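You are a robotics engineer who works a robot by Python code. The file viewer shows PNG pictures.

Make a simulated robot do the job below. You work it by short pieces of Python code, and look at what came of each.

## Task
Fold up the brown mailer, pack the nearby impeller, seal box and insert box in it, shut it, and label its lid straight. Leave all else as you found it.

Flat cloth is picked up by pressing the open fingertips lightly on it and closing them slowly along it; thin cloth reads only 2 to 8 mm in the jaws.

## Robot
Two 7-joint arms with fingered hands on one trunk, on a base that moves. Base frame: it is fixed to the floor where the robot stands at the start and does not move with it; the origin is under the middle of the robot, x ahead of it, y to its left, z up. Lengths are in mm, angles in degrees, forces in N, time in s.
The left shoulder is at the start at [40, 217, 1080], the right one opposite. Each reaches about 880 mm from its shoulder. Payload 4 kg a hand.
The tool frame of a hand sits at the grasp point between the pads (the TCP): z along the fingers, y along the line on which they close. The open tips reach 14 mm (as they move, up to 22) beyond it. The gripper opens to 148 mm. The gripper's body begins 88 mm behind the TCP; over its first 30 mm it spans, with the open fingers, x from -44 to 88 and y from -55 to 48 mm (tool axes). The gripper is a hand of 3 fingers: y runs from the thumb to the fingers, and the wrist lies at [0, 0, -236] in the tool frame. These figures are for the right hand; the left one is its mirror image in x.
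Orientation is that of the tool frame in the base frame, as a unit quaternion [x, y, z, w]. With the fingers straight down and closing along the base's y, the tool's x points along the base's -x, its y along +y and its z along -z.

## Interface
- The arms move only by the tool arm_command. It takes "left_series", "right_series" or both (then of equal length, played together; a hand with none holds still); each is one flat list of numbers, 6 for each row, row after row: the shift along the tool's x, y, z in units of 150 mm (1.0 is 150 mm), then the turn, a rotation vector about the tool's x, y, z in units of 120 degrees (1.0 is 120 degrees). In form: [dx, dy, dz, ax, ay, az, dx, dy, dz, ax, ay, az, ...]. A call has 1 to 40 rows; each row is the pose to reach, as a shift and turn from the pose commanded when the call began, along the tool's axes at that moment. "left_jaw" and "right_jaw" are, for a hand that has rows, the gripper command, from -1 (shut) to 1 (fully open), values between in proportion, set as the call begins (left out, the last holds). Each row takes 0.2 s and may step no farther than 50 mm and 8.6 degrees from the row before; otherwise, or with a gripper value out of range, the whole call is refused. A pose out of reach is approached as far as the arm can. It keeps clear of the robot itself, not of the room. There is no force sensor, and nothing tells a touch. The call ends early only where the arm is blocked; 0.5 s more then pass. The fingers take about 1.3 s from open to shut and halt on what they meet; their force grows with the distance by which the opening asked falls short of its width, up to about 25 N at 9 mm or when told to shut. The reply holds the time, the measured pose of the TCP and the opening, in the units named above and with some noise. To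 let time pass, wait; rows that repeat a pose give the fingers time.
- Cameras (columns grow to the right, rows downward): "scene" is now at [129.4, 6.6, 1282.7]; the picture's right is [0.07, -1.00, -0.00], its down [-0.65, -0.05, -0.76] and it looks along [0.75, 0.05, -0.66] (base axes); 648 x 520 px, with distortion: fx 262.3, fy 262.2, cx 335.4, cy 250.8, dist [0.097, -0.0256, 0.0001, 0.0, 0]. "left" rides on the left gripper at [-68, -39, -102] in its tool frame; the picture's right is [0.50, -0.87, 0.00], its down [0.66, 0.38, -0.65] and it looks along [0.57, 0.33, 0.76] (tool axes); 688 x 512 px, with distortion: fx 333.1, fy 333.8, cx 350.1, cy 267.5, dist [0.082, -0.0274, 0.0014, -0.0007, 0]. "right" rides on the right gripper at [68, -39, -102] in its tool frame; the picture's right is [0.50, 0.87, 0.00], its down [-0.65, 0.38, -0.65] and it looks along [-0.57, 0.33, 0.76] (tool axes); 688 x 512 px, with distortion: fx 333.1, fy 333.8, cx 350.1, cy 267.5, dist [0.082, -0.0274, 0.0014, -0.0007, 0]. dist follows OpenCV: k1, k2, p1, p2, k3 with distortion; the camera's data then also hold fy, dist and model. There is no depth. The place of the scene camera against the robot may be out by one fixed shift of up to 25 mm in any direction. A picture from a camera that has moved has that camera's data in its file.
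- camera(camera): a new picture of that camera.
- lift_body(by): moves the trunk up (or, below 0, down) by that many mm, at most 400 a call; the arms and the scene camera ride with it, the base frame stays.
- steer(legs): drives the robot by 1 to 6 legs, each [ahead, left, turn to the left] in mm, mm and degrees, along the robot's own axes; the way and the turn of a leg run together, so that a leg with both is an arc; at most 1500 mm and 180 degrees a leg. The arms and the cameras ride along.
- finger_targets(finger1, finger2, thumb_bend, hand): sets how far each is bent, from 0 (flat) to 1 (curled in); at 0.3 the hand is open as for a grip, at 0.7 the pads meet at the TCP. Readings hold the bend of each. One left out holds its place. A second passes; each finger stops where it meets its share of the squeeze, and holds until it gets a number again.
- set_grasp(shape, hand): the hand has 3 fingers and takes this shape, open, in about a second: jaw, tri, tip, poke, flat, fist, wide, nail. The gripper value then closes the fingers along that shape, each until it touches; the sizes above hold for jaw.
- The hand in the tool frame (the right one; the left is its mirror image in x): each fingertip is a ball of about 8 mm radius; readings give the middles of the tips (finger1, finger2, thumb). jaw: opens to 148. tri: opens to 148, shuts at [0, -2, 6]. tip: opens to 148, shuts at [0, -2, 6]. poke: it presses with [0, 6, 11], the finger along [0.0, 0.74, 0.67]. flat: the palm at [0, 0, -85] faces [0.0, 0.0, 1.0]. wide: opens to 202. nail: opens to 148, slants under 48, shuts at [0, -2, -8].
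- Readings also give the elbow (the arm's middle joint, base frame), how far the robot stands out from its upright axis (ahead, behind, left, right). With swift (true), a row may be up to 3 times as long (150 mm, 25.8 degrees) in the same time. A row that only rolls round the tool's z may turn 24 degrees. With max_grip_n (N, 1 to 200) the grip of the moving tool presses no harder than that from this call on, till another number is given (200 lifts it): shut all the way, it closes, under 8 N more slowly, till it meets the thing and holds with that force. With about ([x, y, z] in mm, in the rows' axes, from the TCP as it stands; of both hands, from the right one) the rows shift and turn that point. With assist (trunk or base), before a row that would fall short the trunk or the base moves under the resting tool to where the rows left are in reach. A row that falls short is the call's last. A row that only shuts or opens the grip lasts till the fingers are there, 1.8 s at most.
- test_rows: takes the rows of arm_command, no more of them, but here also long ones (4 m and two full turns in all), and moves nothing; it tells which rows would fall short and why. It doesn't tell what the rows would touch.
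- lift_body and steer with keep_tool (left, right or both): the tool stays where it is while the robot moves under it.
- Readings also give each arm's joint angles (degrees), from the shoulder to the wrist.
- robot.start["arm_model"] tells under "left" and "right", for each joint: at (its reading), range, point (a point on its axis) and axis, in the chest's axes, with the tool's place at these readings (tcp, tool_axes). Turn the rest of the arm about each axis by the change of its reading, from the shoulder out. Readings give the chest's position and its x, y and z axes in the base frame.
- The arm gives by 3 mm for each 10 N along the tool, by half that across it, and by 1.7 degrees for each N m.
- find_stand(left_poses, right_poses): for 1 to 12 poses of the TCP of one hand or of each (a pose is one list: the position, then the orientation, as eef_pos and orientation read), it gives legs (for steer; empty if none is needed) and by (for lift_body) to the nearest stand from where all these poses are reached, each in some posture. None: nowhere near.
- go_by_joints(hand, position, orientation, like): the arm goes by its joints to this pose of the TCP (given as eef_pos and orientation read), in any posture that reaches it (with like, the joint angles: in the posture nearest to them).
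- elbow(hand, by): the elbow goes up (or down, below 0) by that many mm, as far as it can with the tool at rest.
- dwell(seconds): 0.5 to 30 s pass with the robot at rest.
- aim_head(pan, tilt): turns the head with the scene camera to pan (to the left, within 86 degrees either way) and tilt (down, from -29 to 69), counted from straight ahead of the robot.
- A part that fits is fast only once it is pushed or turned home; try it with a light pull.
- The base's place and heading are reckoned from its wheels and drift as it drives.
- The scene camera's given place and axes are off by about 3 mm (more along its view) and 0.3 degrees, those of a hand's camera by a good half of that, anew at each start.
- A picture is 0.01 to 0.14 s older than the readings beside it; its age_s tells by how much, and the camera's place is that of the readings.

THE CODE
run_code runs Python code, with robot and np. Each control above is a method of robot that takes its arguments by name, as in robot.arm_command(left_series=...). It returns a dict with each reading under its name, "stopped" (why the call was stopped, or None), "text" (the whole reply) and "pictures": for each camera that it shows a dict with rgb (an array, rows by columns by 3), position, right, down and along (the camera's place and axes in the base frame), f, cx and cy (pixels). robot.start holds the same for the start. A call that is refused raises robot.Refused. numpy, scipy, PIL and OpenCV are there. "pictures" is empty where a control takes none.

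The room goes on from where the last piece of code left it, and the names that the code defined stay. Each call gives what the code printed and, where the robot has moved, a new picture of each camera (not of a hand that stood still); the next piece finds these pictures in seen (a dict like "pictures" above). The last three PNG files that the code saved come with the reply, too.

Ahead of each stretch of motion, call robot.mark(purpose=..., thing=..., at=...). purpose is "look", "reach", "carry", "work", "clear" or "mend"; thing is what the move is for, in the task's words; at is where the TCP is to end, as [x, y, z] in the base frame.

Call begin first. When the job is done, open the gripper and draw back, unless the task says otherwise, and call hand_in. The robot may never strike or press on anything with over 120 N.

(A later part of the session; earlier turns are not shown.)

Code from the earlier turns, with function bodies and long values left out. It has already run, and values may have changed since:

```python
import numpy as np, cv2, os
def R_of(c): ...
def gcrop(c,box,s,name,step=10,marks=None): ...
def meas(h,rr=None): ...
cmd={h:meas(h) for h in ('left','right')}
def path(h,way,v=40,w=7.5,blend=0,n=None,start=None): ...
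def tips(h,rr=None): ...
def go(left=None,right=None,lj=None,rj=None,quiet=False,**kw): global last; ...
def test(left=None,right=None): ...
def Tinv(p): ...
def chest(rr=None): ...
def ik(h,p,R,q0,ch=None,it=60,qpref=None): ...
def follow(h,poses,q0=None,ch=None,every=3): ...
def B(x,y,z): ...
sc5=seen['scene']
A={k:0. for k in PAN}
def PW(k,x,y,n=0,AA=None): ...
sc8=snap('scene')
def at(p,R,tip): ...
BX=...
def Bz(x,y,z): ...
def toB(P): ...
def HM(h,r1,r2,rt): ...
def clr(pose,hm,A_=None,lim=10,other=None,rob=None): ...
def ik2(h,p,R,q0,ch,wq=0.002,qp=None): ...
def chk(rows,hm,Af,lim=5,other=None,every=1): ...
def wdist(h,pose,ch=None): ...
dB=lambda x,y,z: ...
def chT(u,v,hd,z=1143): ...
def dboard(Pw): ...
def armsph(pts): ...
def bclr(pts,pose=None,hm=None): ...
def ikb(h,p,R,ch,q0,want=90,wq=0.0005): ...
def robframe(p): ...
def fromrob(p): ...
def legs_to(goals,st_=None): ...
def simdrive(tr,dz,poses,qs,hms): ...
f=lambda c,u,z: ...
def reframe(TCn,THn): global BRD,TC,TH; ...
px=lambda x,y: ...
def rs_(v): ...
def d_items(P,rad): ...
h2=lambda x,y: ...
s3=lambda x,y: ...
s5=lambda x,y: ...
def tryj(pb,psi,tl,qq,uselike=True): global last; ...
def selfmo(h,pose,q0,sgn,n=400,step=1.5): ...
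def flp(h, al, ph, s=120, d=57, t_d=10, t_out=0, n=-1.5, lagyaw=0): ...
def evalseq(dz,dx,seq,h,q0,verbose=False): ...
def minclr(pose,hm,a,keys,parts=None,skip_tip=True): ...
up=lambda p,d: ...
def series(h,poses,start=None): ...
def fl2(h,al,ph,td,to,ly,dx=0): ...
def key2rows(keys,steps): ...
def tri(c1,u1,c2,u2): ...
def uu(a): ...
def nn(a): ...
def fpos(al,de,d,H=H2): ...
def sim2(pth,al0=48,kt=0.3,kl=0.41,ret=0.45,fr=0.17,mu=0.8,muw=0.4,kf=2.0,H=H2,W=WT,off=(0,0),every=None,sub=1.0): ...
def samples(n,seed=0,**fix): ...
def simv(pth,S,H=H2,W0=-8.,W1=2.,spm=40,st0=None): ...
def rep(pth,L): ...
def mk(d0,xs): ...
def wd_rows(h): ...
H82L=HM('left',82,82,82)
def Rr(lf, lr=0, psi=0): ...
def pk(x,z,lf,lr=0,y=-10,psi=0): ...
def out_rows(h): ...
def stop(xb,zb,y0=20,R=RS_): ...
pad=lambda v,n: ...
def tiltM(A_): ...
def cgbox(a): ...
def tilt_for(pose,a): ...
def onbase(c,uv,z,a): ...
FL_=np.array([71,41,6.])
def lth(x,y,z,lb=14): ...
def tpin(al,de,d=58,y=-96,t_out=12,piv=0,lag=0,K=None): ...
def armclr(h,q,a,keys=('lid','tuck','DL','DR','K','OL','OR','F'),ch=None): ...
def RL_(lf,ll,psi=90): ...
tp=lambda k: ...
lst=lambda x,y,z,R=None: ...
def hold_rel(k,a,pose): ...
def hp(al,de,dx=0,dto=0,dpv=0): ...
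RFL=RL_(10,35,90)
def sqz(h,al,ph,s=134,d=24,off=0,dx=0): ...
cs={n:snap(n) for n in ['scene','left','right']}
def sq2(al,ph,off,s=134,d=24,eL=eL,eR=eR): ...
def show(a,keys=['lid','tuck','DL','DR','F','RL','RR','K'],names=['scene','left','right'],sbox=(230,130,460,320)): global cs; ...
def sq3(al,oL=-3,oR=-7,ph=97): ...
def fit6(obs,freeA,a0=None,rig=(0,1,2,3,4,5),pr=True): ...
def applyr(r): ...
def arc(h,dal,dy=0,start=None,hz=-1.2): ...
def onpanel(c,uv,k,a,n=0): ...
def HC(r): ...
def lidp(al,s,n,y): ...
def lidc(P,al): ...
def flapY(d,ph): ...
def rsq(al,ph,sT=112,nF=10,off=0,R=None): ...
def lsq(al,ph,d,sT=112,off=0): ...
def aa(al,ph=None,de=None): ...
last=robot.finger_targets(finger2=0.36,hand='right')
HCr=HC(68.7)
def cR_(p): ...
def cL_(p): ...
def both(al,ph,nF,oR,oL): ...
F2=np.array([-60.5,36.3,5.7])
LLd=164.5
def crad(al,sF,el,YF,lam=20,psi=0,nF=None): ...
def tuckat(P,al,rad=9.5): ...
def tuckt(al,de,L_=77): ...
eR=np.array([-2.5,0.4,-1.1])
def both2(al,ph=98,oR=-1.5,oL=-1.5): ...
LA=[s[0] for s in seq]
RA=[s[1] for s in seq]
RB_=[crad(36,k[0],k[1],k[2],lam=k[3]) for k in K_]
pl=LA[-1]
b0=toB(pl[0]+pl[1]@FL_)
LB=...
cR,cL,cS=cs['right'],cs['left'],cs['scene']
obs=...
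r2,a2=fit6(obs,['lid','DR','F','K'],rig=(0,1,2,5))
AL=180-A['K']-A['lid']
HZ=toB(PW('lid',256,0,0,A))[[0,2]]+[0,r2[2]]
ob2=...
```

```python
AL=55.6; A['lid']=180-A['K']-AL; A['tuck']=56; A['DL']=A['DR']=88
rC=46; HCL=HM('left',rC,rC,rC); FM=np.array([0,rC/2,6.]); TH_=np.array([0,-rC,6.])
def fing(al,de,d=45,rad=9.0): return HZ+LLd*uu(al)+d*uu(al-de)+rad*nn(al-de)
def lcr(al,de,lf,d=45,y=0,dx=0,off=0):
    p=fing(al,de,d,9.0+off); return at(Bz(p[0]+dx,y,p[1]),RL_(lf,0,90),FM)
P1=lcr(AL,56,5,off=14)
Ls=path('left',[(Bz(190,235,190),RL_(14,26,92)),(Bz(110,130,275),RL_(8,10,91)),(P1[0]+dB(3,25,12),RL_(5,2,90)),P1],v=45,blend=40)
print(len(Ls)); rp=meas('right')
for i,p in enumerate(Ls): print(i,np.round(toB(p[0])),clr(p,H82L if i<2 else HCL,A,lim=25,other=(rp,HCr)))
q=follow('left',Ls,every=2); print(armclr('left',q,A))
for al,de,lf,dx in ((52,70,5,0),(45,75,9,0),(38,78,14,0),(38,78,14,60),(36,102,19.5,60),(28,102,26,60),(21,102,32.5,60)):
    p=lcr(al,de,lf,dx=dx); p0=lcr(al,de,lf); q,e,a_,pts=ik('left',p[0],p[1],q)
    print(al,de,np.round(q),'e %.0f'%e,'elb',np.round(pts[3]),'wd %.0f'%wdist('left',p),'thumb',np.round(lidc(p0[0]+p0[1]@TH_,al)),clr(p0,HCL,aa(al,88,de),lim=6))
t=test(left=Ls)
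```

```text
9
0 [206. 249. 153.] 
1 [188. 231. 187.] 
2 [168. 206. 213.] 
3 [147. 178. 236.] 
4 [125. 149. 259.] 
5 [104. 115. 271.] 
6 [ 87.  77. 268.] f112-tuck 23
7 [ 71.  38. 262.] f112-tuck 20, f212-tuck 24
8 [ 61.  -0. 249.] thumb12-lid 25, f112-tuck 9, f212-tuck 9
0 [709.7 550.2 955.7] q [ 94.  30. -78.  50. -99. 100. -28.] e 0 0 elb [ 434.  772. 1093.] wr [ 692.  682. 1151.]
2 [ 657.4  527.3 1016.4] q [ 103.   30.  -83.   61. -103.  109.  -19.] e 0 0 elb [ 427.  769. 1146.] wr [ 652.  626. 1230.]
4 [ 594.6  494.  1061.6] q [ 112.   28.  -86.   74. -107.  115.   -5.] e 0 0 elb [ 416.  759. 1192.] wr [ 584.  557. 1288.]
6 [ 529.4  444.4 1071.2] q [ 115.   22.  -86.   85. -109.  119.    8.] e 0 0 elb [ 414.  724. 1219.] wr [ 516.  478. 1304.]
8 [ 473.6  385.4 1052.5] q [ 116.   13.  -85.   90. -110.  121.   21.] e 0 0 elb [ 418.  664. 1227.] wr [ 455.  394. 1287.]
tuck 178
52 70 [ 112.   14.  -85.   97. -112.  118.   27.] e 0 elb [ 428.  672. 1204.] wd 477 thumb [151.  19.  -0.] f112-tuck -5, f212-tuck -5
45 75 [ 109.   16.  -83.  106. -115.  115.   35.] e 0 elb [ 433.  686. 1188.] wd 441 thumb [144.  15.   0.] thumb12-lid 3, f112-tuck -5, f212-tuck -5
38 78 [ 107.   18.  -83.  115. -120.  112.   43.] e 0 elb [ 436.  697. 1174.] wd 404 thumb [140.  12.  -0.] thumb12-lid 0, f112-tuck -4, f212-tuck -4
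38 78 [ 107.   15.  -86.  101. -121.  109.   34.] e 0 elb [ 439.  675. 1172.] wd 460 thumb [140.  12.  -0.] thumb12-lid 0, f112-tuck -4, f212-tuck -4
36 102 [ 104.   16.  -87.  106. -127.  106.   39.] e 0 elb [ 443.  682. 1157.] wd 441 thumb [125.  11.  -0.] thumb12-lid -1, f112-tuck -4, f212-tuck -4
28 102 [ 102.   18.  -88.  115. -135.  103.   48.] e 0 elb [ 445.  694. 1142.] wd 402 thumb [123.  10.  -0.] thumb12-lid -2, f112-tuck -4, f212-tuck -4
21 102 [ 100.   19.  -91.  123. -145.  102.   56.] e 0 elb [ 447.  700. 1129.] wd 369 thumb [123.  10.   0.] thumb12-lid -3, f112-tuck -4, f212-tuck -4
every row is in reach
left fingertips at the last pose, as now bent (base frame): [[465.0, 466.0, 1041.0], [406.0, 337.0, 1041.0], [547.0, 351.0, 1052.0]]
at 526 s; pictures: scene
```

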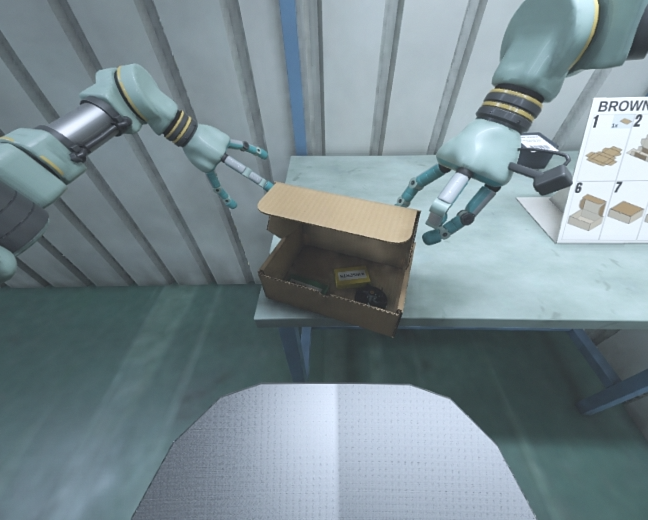

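```python
robot.mark(purpose='mend',thing='mailer tuck flap',at=[float(x) for x in P1[0]])
go(left=[cL_(p) for p in Ls],lj=0.05)
print(last['left_fingertips']); print('tips',np.round([toB(t) for t in tips('left')],1)); print('F',np.round(lidc(tips('right')[1],AL),1))
show(A,sbox=(230,110,460,345))
```

```text
left pos [ 473.3  385.3 1052.3] err [-1.3 -0.9 -2. ] rot err 0.3 w 77.4 q [ 116.8   12.8  -85.4   91.2 -108.9  119.8   22.2] elb [ 414.8  664.7 1228.6]
    tips [[470.4, 431.4, 1044.2], [435.5, 358.1, 1043.9], [515.6, 364.8, 1049.9]] bend [0.49, 0.49, 0.49]
clock 528.1 stopped None chest [28.2, 442.1, 1065.5]
[[-40.7, 22.5, 6.2], [40.5, 23.6, 6.2], [1.0, -46.6, 6.6]]
tips [[ 38.8  40.5 241.2]
 [ 38.  -40.7 240.9]
 [107.8  -1.  246.9]]
F [105.7   6.  -87.6]
at 528 s; pictures: scene, left, scene.png, left.png, right.png
```

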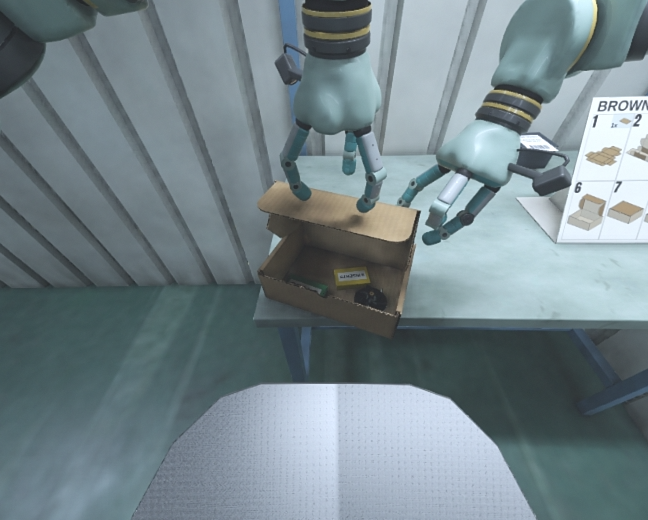

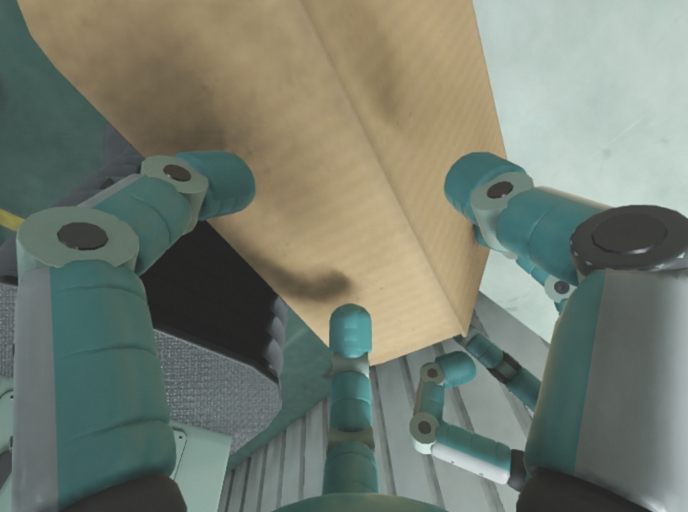

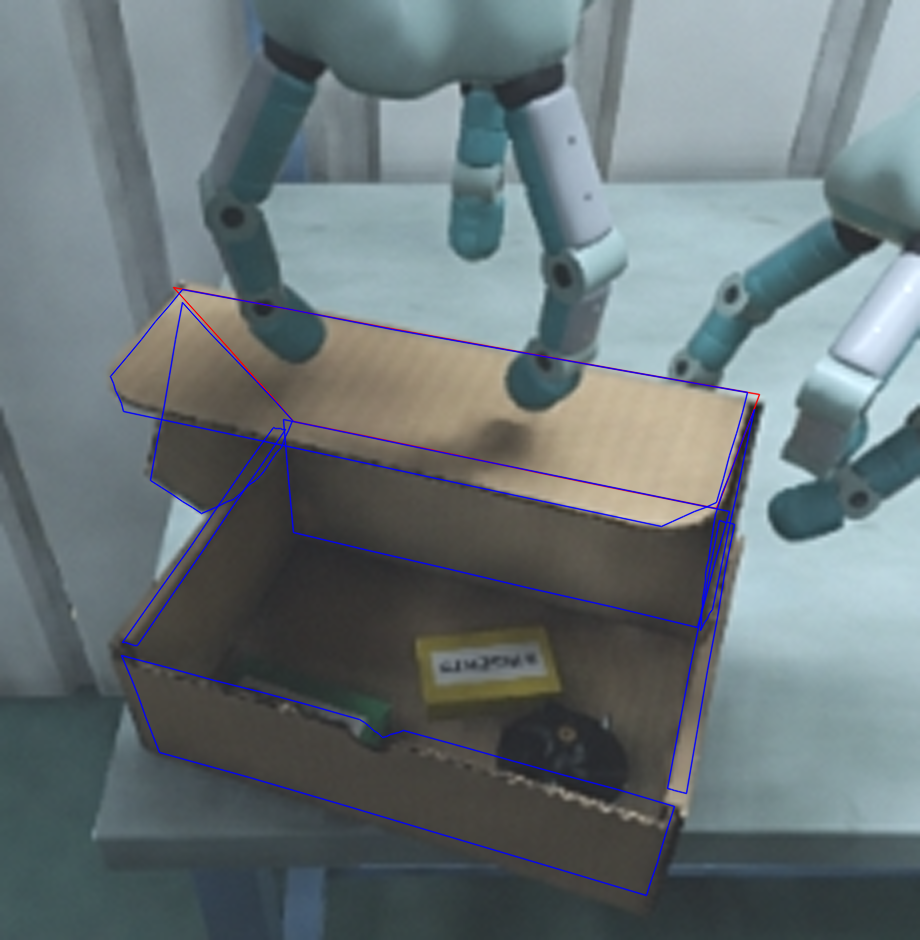

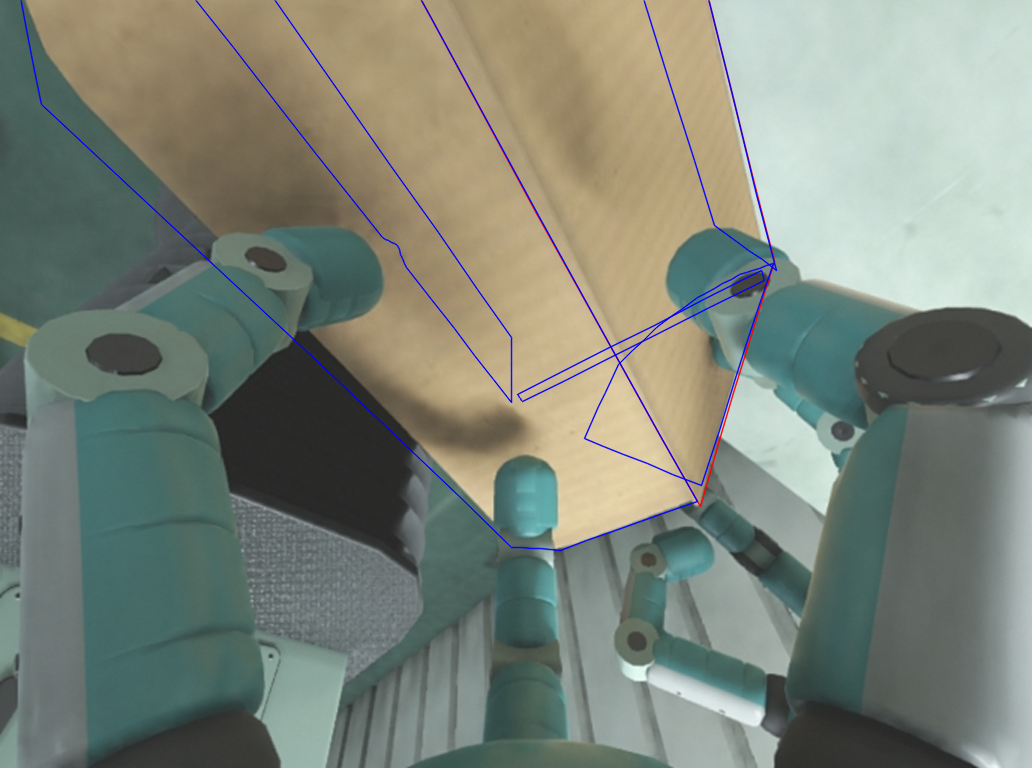

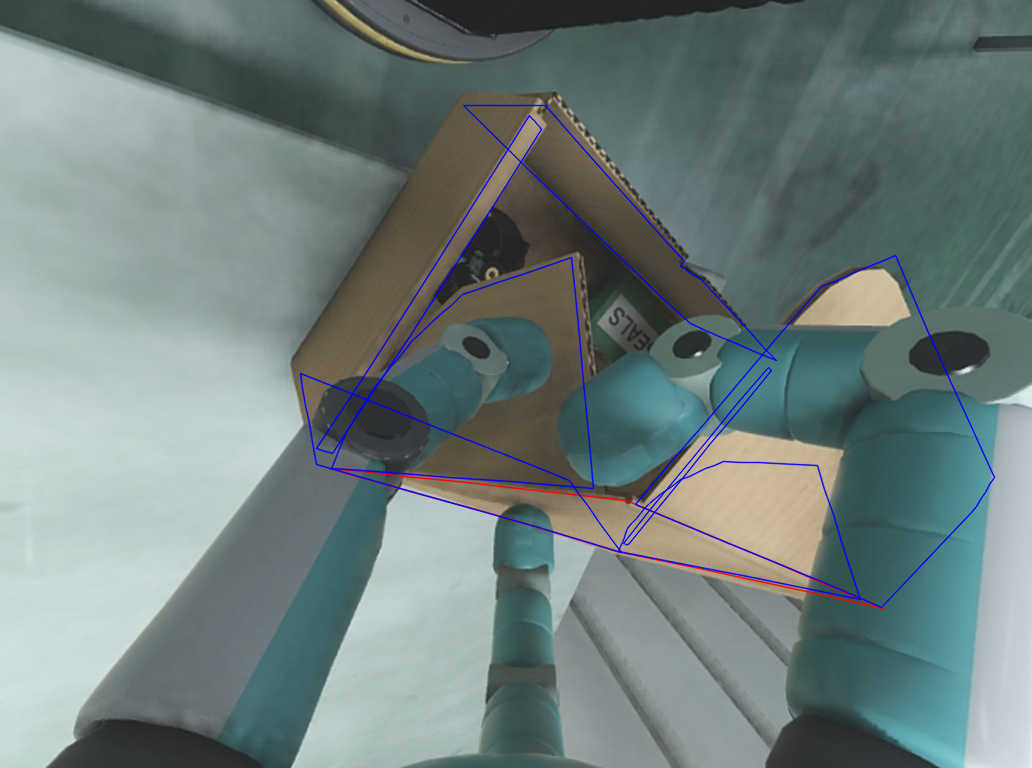

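```python
BX['a']-=0.8; BX['o']=BX['o']+dB(-1.5,1,0)
SH=60
for lf,lr,psi in ((5,35,97),(10,35,100),(15,35,100),(15,35,90),(10,45,100)):
    p=at(Bz(HZ[0]+13,-5,76),Rr(lf,lr,psi),F2); ps=(p[0]+dB(SH,0,0),p[1])
    q,e,m,pts=ik2('right',ps[0],ps[1],[100,40,-110,60,-50,70,20],chest())
    print((lf,lr,psi),'wd %.0f'%wdist('right',ps),np.round(q),clr(p,HCr,aa(38,88,78),lim=15))
RBS=Rr(10,35,100); PBS=at(Bz(HZ[0]+15+SH,-5,76),RBS,F2)
r0=(cmd['right'][0]+eR,cmd['right'][1])
way=[(r0[0]+dB(14,-6,10),r0[1]),at(Bz(185,-95,205),Rr(-2,24,45),F2),at(Bz(262,-45,150),Rr(7,32,85),F2),PBS]
Rs=path('right',way,v=35,w=8,blend=25,start=r0); print(len(Rs))
Ls=[lcr(al,de,lf,dx=2) for al,de,lf in ((55.6,57,5),(54.5,63,5),(52.5,68,5),(50,71,6),(47.5,73,7.5),(45,75,9))]
Rs=[r0]*2+Rs
for i,p in enumerate(Rs): print(i,np.round(toB(p[0]+p[1]@F2)),clr(p,HCr,aa([55.6,54.5,52.5,50,47.5,45][min(i,5)],88,70),lim=12,other=(Ls[min(i,5)],HCL)),'| 56:',clr(p,HCr,A,lim=8))
follow('right',Rs,every=3); t=test(left=[cL_(p) for p in Ls],right=[cR_(p) for p in Rs])
```

```text
(5, 35, 97) wd 558 [ 101.   32. -116.   72.  -65.   52.   20.] f210-K 1, f29-lid 2
(10, 35, 100) wd 547 [ 102.   33. -117.   76.  -69.   47.   22.] f210-K 0, f29-lid 0
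(15, 35, 100) wd 532 [ 104.   34. -119.   81.  -75.   41.   29.] f210-K -1, f29-lid -1
(15, 35, 90) wd 523 [ 105.   35. -121.   84.  -75.   38.   41.] f12-K 13, f210-K -1, f29-lid -1
(10, 45, 100) wd 548 [  95.   37. -109.   75.  -62.   42.   12.] f29-K 0, f29-lid 0
14
0 [124. -86. 175.] thumb12-DR 4, f212-lid -4 | 56: thumb12-DR 4, f212-lid -4
1 [124. -86. 175.] thumb12-DR 4, f212-lid -2 | 56: thumb12-DR 4, f212-lid -4
2 [145. -91. 188.]  | 56: 
3 [155. -90. 192.]  | 56: 
4 [164. -91. 196.]  | 56: 
5 [172. -91. 200.]  | 56: 
6 [180. -93. 203.]  | 56: 
7 [189. -91. 202.]  | 56: 
8 [201. -82. 196.]  | 56: 
9 [214. -72. 187.]  | 56: 
10 [227. -63. 178.]  | 56: 
11 [240. -56. 168.]  | 56: 
12 [253. -49. 157.]  | 56: 
13 [259. -37. 137.]  | 56: 
14 [255. -21. 107.]  | 56: 
15 [252.  -5.  76.]  | 56: 
0 [427.2 255.7 990.7] q [ 129.   36. -125.   98.  -59.   88.  112.] e 0 0 elb [ 265.   -1. 1246.] wr [ 485.  165. 1200.]
3 [456.2 229.4 996.1] q [ 129.   38. -125.   96.  -64.   87.  101.] e 0 0 elb [ 255.  -11. 1245.] wr [ 487.  143. 1213.]
6 [489.9 203.  988.1] q [ 129.   44. -123.  100.  -71.   77.   89.] e 0 0 elb [ 236.  -38. 1229.] wr [ 468.  116. 1206.]
9 [552.6 194.7 963.9] q [ 121.   43. -120.   93.  -74.   69.   68.] e 0 0 elb [ 259.  -35. 1201.] wr [ 500.  104. 1175.]
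12 [625.1 193.  934.1] q [ 111.   39. -115.   80.  -73.   64.   39.] e 0 0 elb [ 297.  -16. 1163.] wr [ 552.   94. 1135.]
15 [666.7 235.  861.5] q [  99.   34. -111.   75.  -76.   50.   23.] e 0 0 elb [ 331.    9. 1108.] wr [ 578.  128. 1052.]
every row is in reach
left fingertips at the last pose, as now bent (base frame): [[452.0, 441.0, 987.0], [417.0, 368.0, 987.0], [497.0, 375.0, 998.0]]
right fingertips at the last pose, as now bent (base frame): [[644.0, 208.0, 876.0], [642.0, 300.0, 878.0], [669.0, 238.0, 856.0]]
at 528 s; pictures: scene
```

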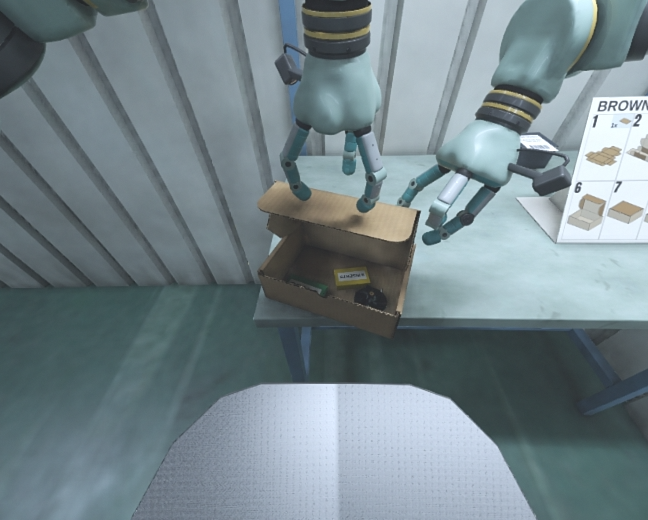

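```python
eL=np.array([-1.3,-0.9,-2.0])
Rs=[r0]+Rs
robot.mark(purpose='mend',thing='mailer lid',at=[float(x) for x in Ls[-1][0]])
go(left=[cL_(p) for p in Ls],right=[cR_(p) for p in Rs])
print(last['left_fingertips']); print('L tips',np.round([toB(t) for t in tips('left')],1)); print('R tips',np.round([toB(t) for t in tips('right')],1))
A.update(aa(45,88,75)); show(A,sbox=(230,110,460,345))
```

```text
left pos [453.4 394.1 997.7] err [-1.9 -1.7 -1.5] rot err 0.4 w 77.6 q [ 110.    16.7  -82.8  106.6 -114.8  114.6   34.7] elb [ 429.2  690.4 1192.3]
    tips [[450.6, 441.4, 987.6], [416.3, 366.5, 988.3], [495.3, 372.8, 998.8]] bend [0.49, 0.49, 0.49]
right pos [666.4 234.  861.8] err [-2.8 -0.6 -0.8] rot err 0.6 w 28.3 q [  99.9   34.2 -110.3   76.4  -76.7   51.3   24.3] elb [ 329.7    4.3 1108.8]
    tips [[644.2, 207.4, 877.0], [642.4, 298.4, 880.2], [668.3, 236.9, 856.9]] bend [0.78, 0.36, 0.91]
clock 532.7 stopped None chest [28.0, 440.3, 1063.7]
[[-41.4, 24.4, 6.1], [41.0, 22.7, 5.9], [1.0, -46.6, 6.6]]
L tips [[ 17.5  40.4 184.6]
 [ 19.  -42.  185.3]
 [ 87.6  -2.1 195.8]]
R tips [[293.4 -86.6  74. ]
 [252.3  -5.3  77.2]
 [302.3 -49.5  53.9]]
Traceback (most recent call last):
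  File "code345", line 6, in <module>
    A.update(aa(45,88,75)); show(A,sbox=(230,110,460,345))
                            ~~~~^^^^^^^^^^^^^^^^^^^^^^^^^^
  File "code312", line 10, in show
    cs={n:snap(n) for n in names}
          ~~~~^^^
  File "code25", line 13, in snap
    c=robot.camera(camera=n)['pictures'][n]; return fixs(c) if n=='scene' else c
                                                    ~~~~^^^
  File "code25", line 11, in fixs
    c=dict(c); c['position']=c['position']+R_of(c).T@SH; return c
                                           ~~~~~~~~~^~~
ValueError: matmul: Input operand 1 does not have enough dimensions (has 0, gufunc core with signature (n?,k),(k,m?)->(n?,m?) requires 1)
at 533 s; pictures: scene, right, left
```

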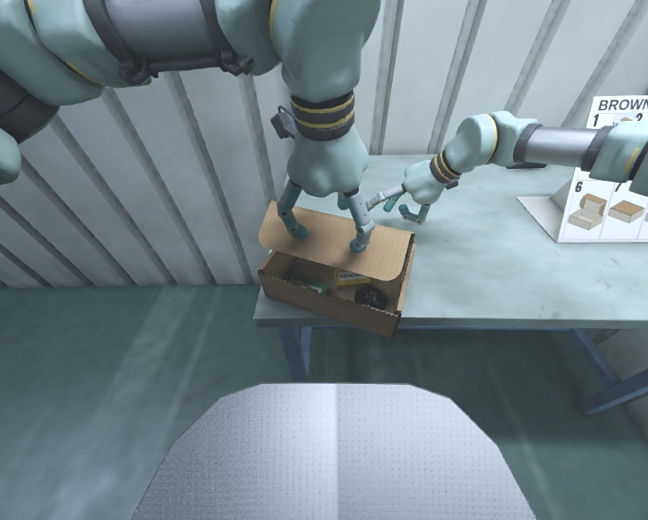

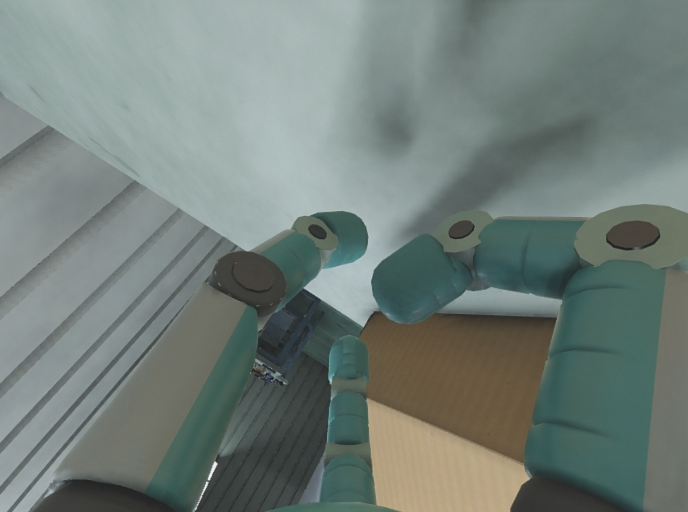

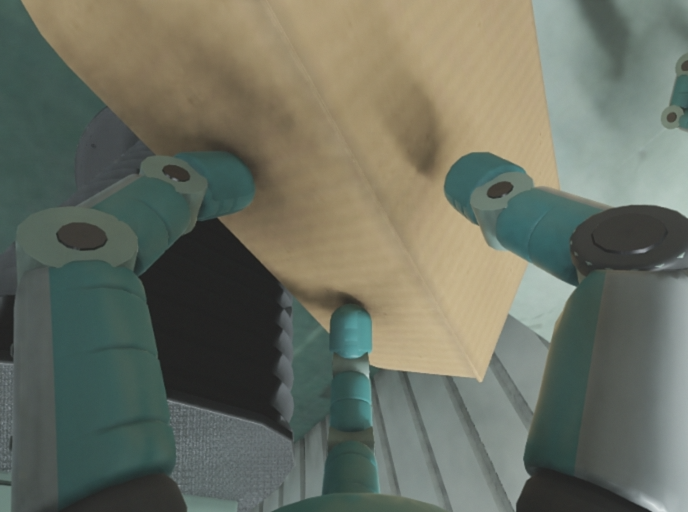

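```python
import linecache,re
SHIFT=60
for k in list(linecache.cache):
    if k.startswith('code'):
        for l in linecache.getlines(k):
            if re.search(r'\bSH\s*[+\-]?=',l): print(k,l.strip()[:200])
raw=robot.camera(camera='scene')['pictures']['scene']
print('now raw',raw['position'],last['chest position'],'old fixed',cs['scene']['position'])
print(R_of(raw)@((cs['scene']['position']-np.array([28.2,442.1,1065.5]))-(raw['position']-np.array(last['chest position']))))
```

```text
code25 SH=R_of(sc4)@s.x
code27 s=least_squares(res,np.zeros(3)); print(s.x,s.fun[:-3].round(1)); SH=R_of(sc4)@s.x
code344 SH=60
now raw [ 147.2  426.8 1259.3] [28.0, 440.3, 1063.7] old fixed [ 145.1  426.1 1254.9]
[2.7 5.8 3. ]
at 533 s; pictures: none, as the robot has not moved
```

```python
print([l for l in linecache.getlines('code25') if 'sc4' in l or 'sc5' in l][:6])
for n in ('sc4','sc5','sc6','sc8','sc9'): print(n,globals()[n]['position'],globals()[n]['along'])
SH=np.array([1.5,5.7,3.6])
d=R_of(sc5)@(sc8['position']-sc5['position']); print('sc8-sc5',d)
show(A,sbox=(230,110,460,345))
```

```text
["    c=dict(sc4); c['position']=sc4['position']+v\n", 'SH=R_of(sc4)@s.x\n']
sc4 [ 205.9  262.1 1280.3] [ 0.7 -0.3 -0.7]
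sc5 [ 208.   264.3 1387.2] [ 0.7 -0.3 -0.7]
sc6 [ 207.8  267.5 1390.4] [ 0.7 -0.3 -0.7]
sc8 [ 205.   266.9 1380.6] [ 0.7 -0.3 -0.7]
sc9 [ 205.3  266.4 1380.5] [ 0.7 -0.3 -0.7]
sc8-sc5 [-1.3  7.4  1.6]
at 533 s; pictures: scene.png, left.png, right.png
```

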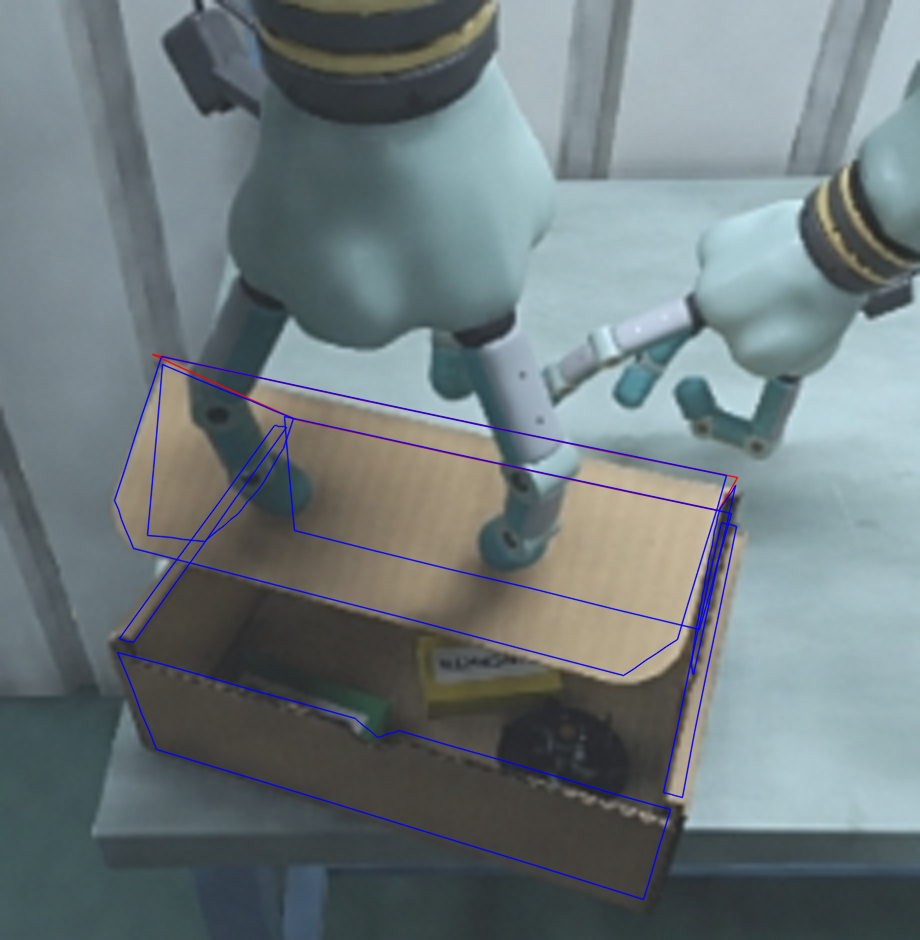

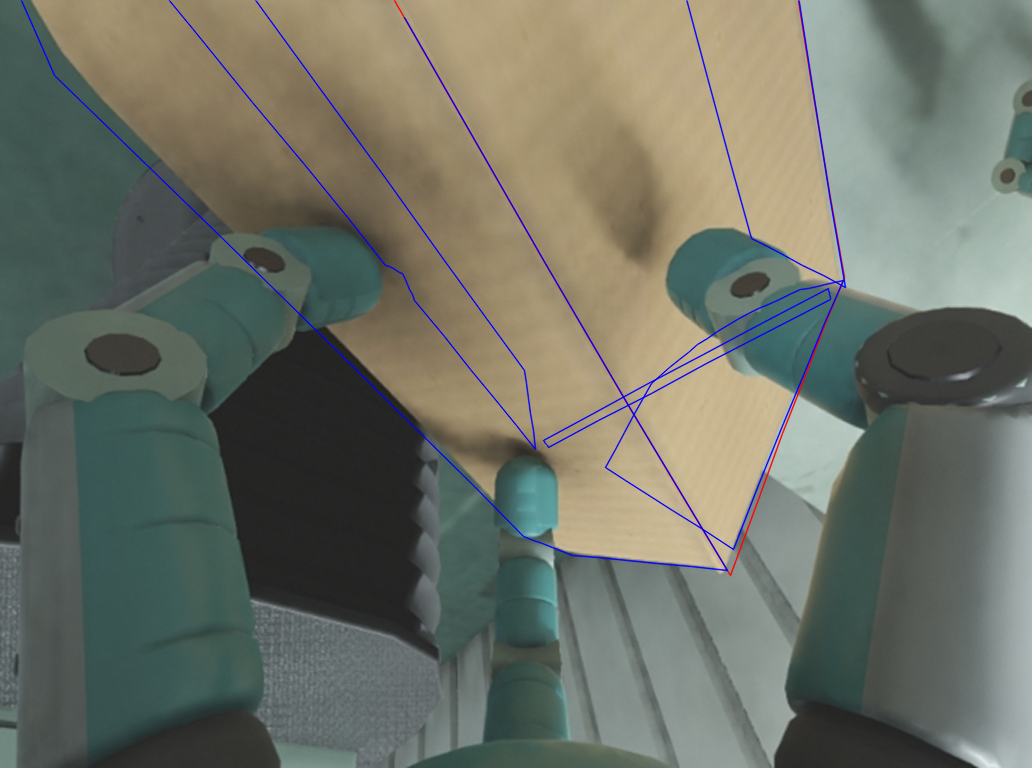

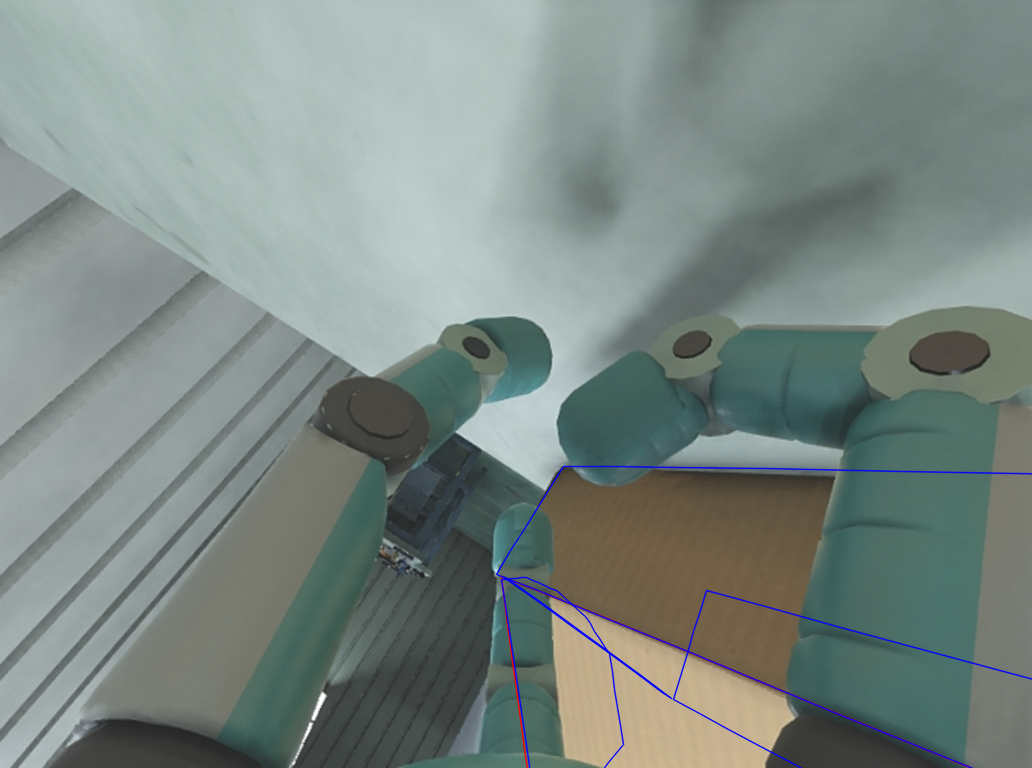

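```python
Ls=[lcr(al,de,lf,dx=dx) for al,de,lf,dx in ((41,77,11.5,2),(38,79,14,2),(37,83,15,4),(37,84,15,14),(37,84,15,27),(37,84,15,40),(37,84,15,52),(37,85,15.5,61))]
robot.mark(purpose='mend',thing='mailer',at=[float(x) for x in Ls[-1][0]])
go(left=[cL_(p) for p in Ls])
print(last['left_fingertips']); 
BX['o']=BX['o']+dB(SHIFT,0,0)
print('L tips',np.round([toB(t) for t in tips('left')],1)); print('R tips',np.round([toB(t) for t in tips('right')],1))
A.update(aa(37,88,85)); show(A,sbox=(230,110,460,345))
```

```text
left pos [498.9 373.2 970.7] err [-0.9 -1.2 -0.9] rot err 0.1 w 77.9 q [ 106.8   15.4  -86.   103.8 -121.8  108.1   35.5] elb [ 438.6  683.5 1171.6]
    tips [[497.2, 420.0, 958.4], [462.8, 345.1, 958.8], [540.5, 352.0, 976.8]] bend [0.49, 0.49, 0.49]
clock 534.7 stopped None chest [28.1, 440.1, 1063.7]
[[-41.4, 24.4, 6.1], [41.0, 22.7, 5.9], [1.0, -46.6, 6.6]]
L tips [[  8.7  41.3 155.4]
 [ 10.3 -41.1 155.8]
 [ 77.2  -1.2 173.8]]
R tips [[235.  -84.4  73.8]
 [193.8  -3.2  76.9]
 [244.  -47.3  53.9]]
at 535 s; pictures: scene, left, scene.png, left.png, right.png
```

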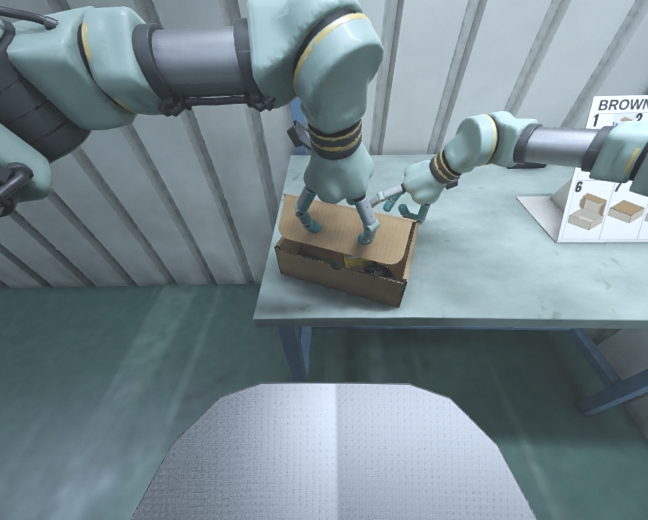

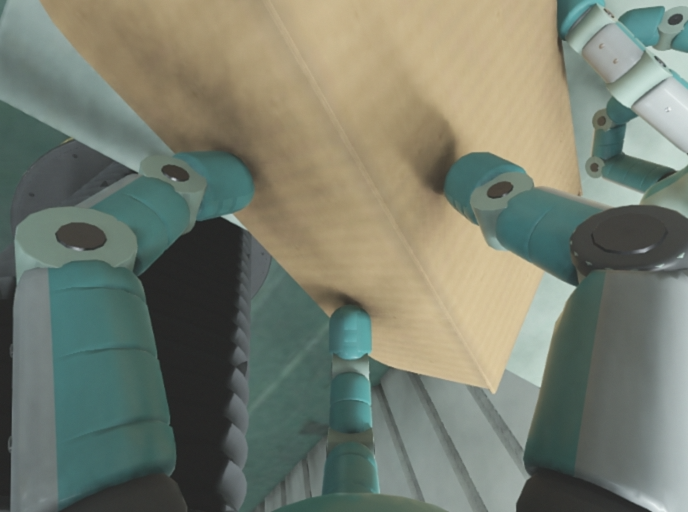

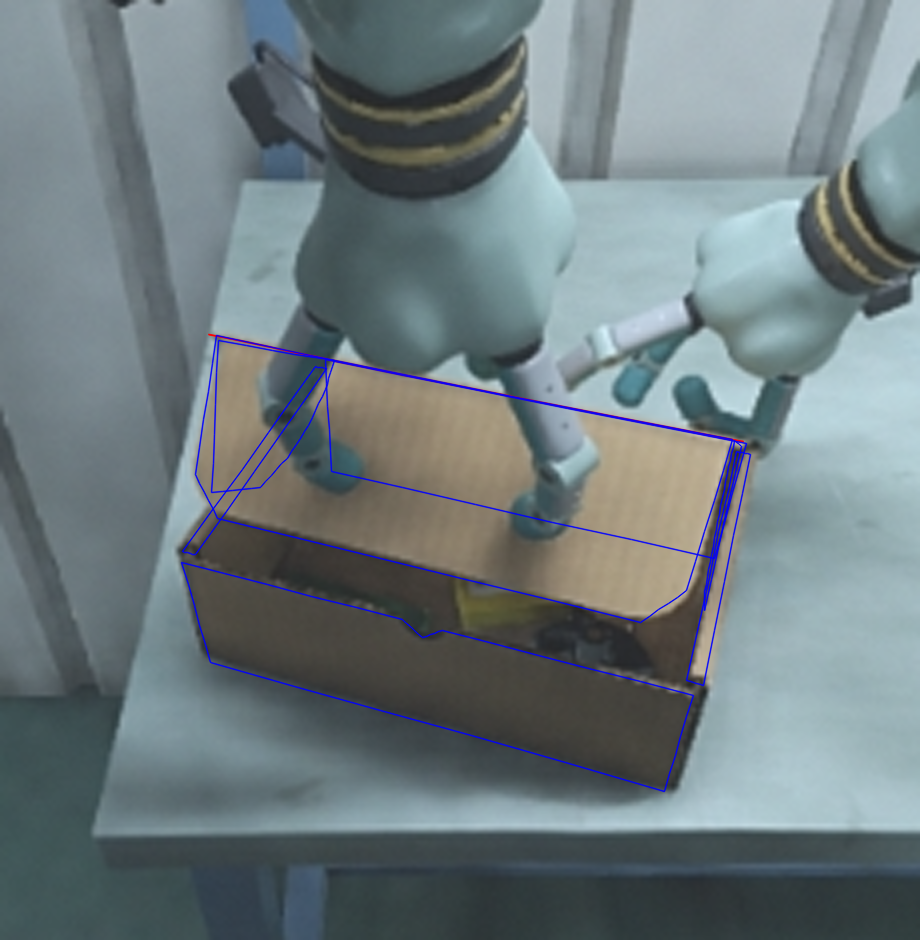

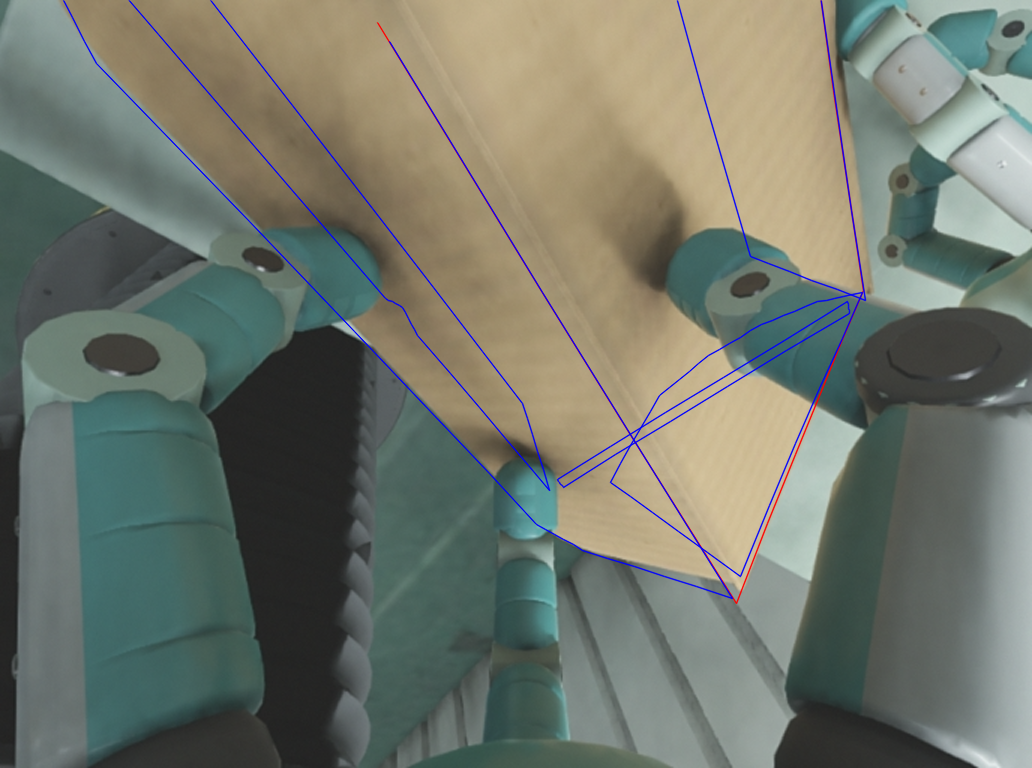

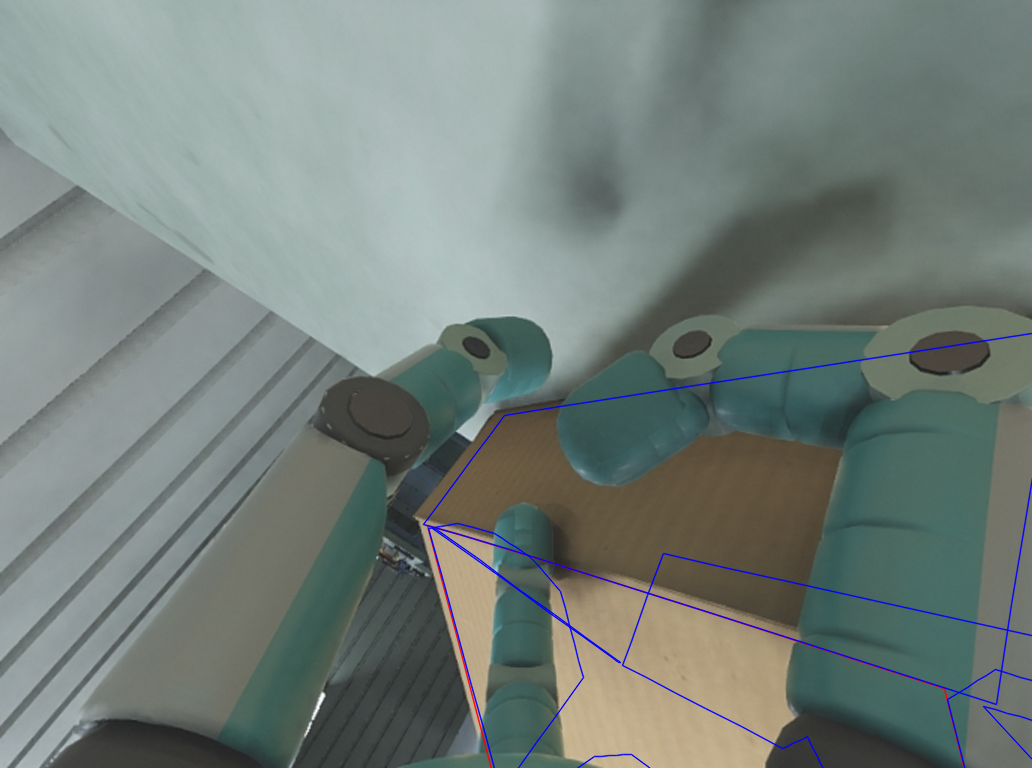

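```python
BX['o']=BX['o']+dB(3.5,0,0); eL=np.array([-1.0,-1.2,-1.0])
tm=(tips('left')[0]+tips('left')[1])/2; print('now',tuckat(tm,36.5,9))
Ls=[lcr(al,de,lf,d=46) for al,de,lf in ((36,89,16),(35,96,18),(34,102,20),(32,105,22.5),(29.5,105,25))]
p=Ls[-1]; print('thumb',lidc(p[0]+p[1]@TH_,29.5),'tip',tuckt(29.5,103))
robot.mark(purpose='work',thing='mailer tuck flap',at=[float(x) for x in Ls[-1][0]])
go(left=[cL_(p) for p in Ls])
print(last['left_fingertips'],last['right_fingertips']); 
print('L tips',np.round([toB(t) for t in tips('left')],1)); print('R tips',np.round([toB(t) for t in tips('right')],1))
A.update(aa(29.5,88,102)); show(A,sbox=(250,160,440,320))
```

```text
now (np.float64(81.11147346280598), np.float64(45.159569950168915))
thumb [121.2   9.4  -0. ] tip [11.7 90.2]
left pos [502.2 371.8 940.2] err [-1.8 -0.7 -0.7] rot err 0.2 w 78.5 q [ 102.9   17.7  -87.7  114.3 -133.3  103.    46.6] elb [ 441.5  691.8 1147.4]
    tips [[502.6, 417.5, 924.3], [466.5, 343.6, 925.9], [542.3, 351.4, 954.1]] bend [0.49, 0.49, 0.49]
clock 536.3 stopped None chest [28.1, 440.2, 1063.7]
[[-41.4, 24.4, 6.1], [40.9, 24.1, 4.5], [1.0, -46.6, 6.6]] [[16.9, 8.9, -32.7], [-61.3, 34.7, 4.8], [-0.1, 0.4, 6.0]]
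L tips [[ 11.2  41.4 121.3]
 [ 10.8 -40.9 122.9]
 [ 75.6  -1.  151.1]]
R tips [[230.6 -85.6  72.4]
 [190.8  -4.4  76.8]
 [239.8 -48.4  52.5]]
at 536 s; pictures: scene, left, scene.png, left.png, right.png
```

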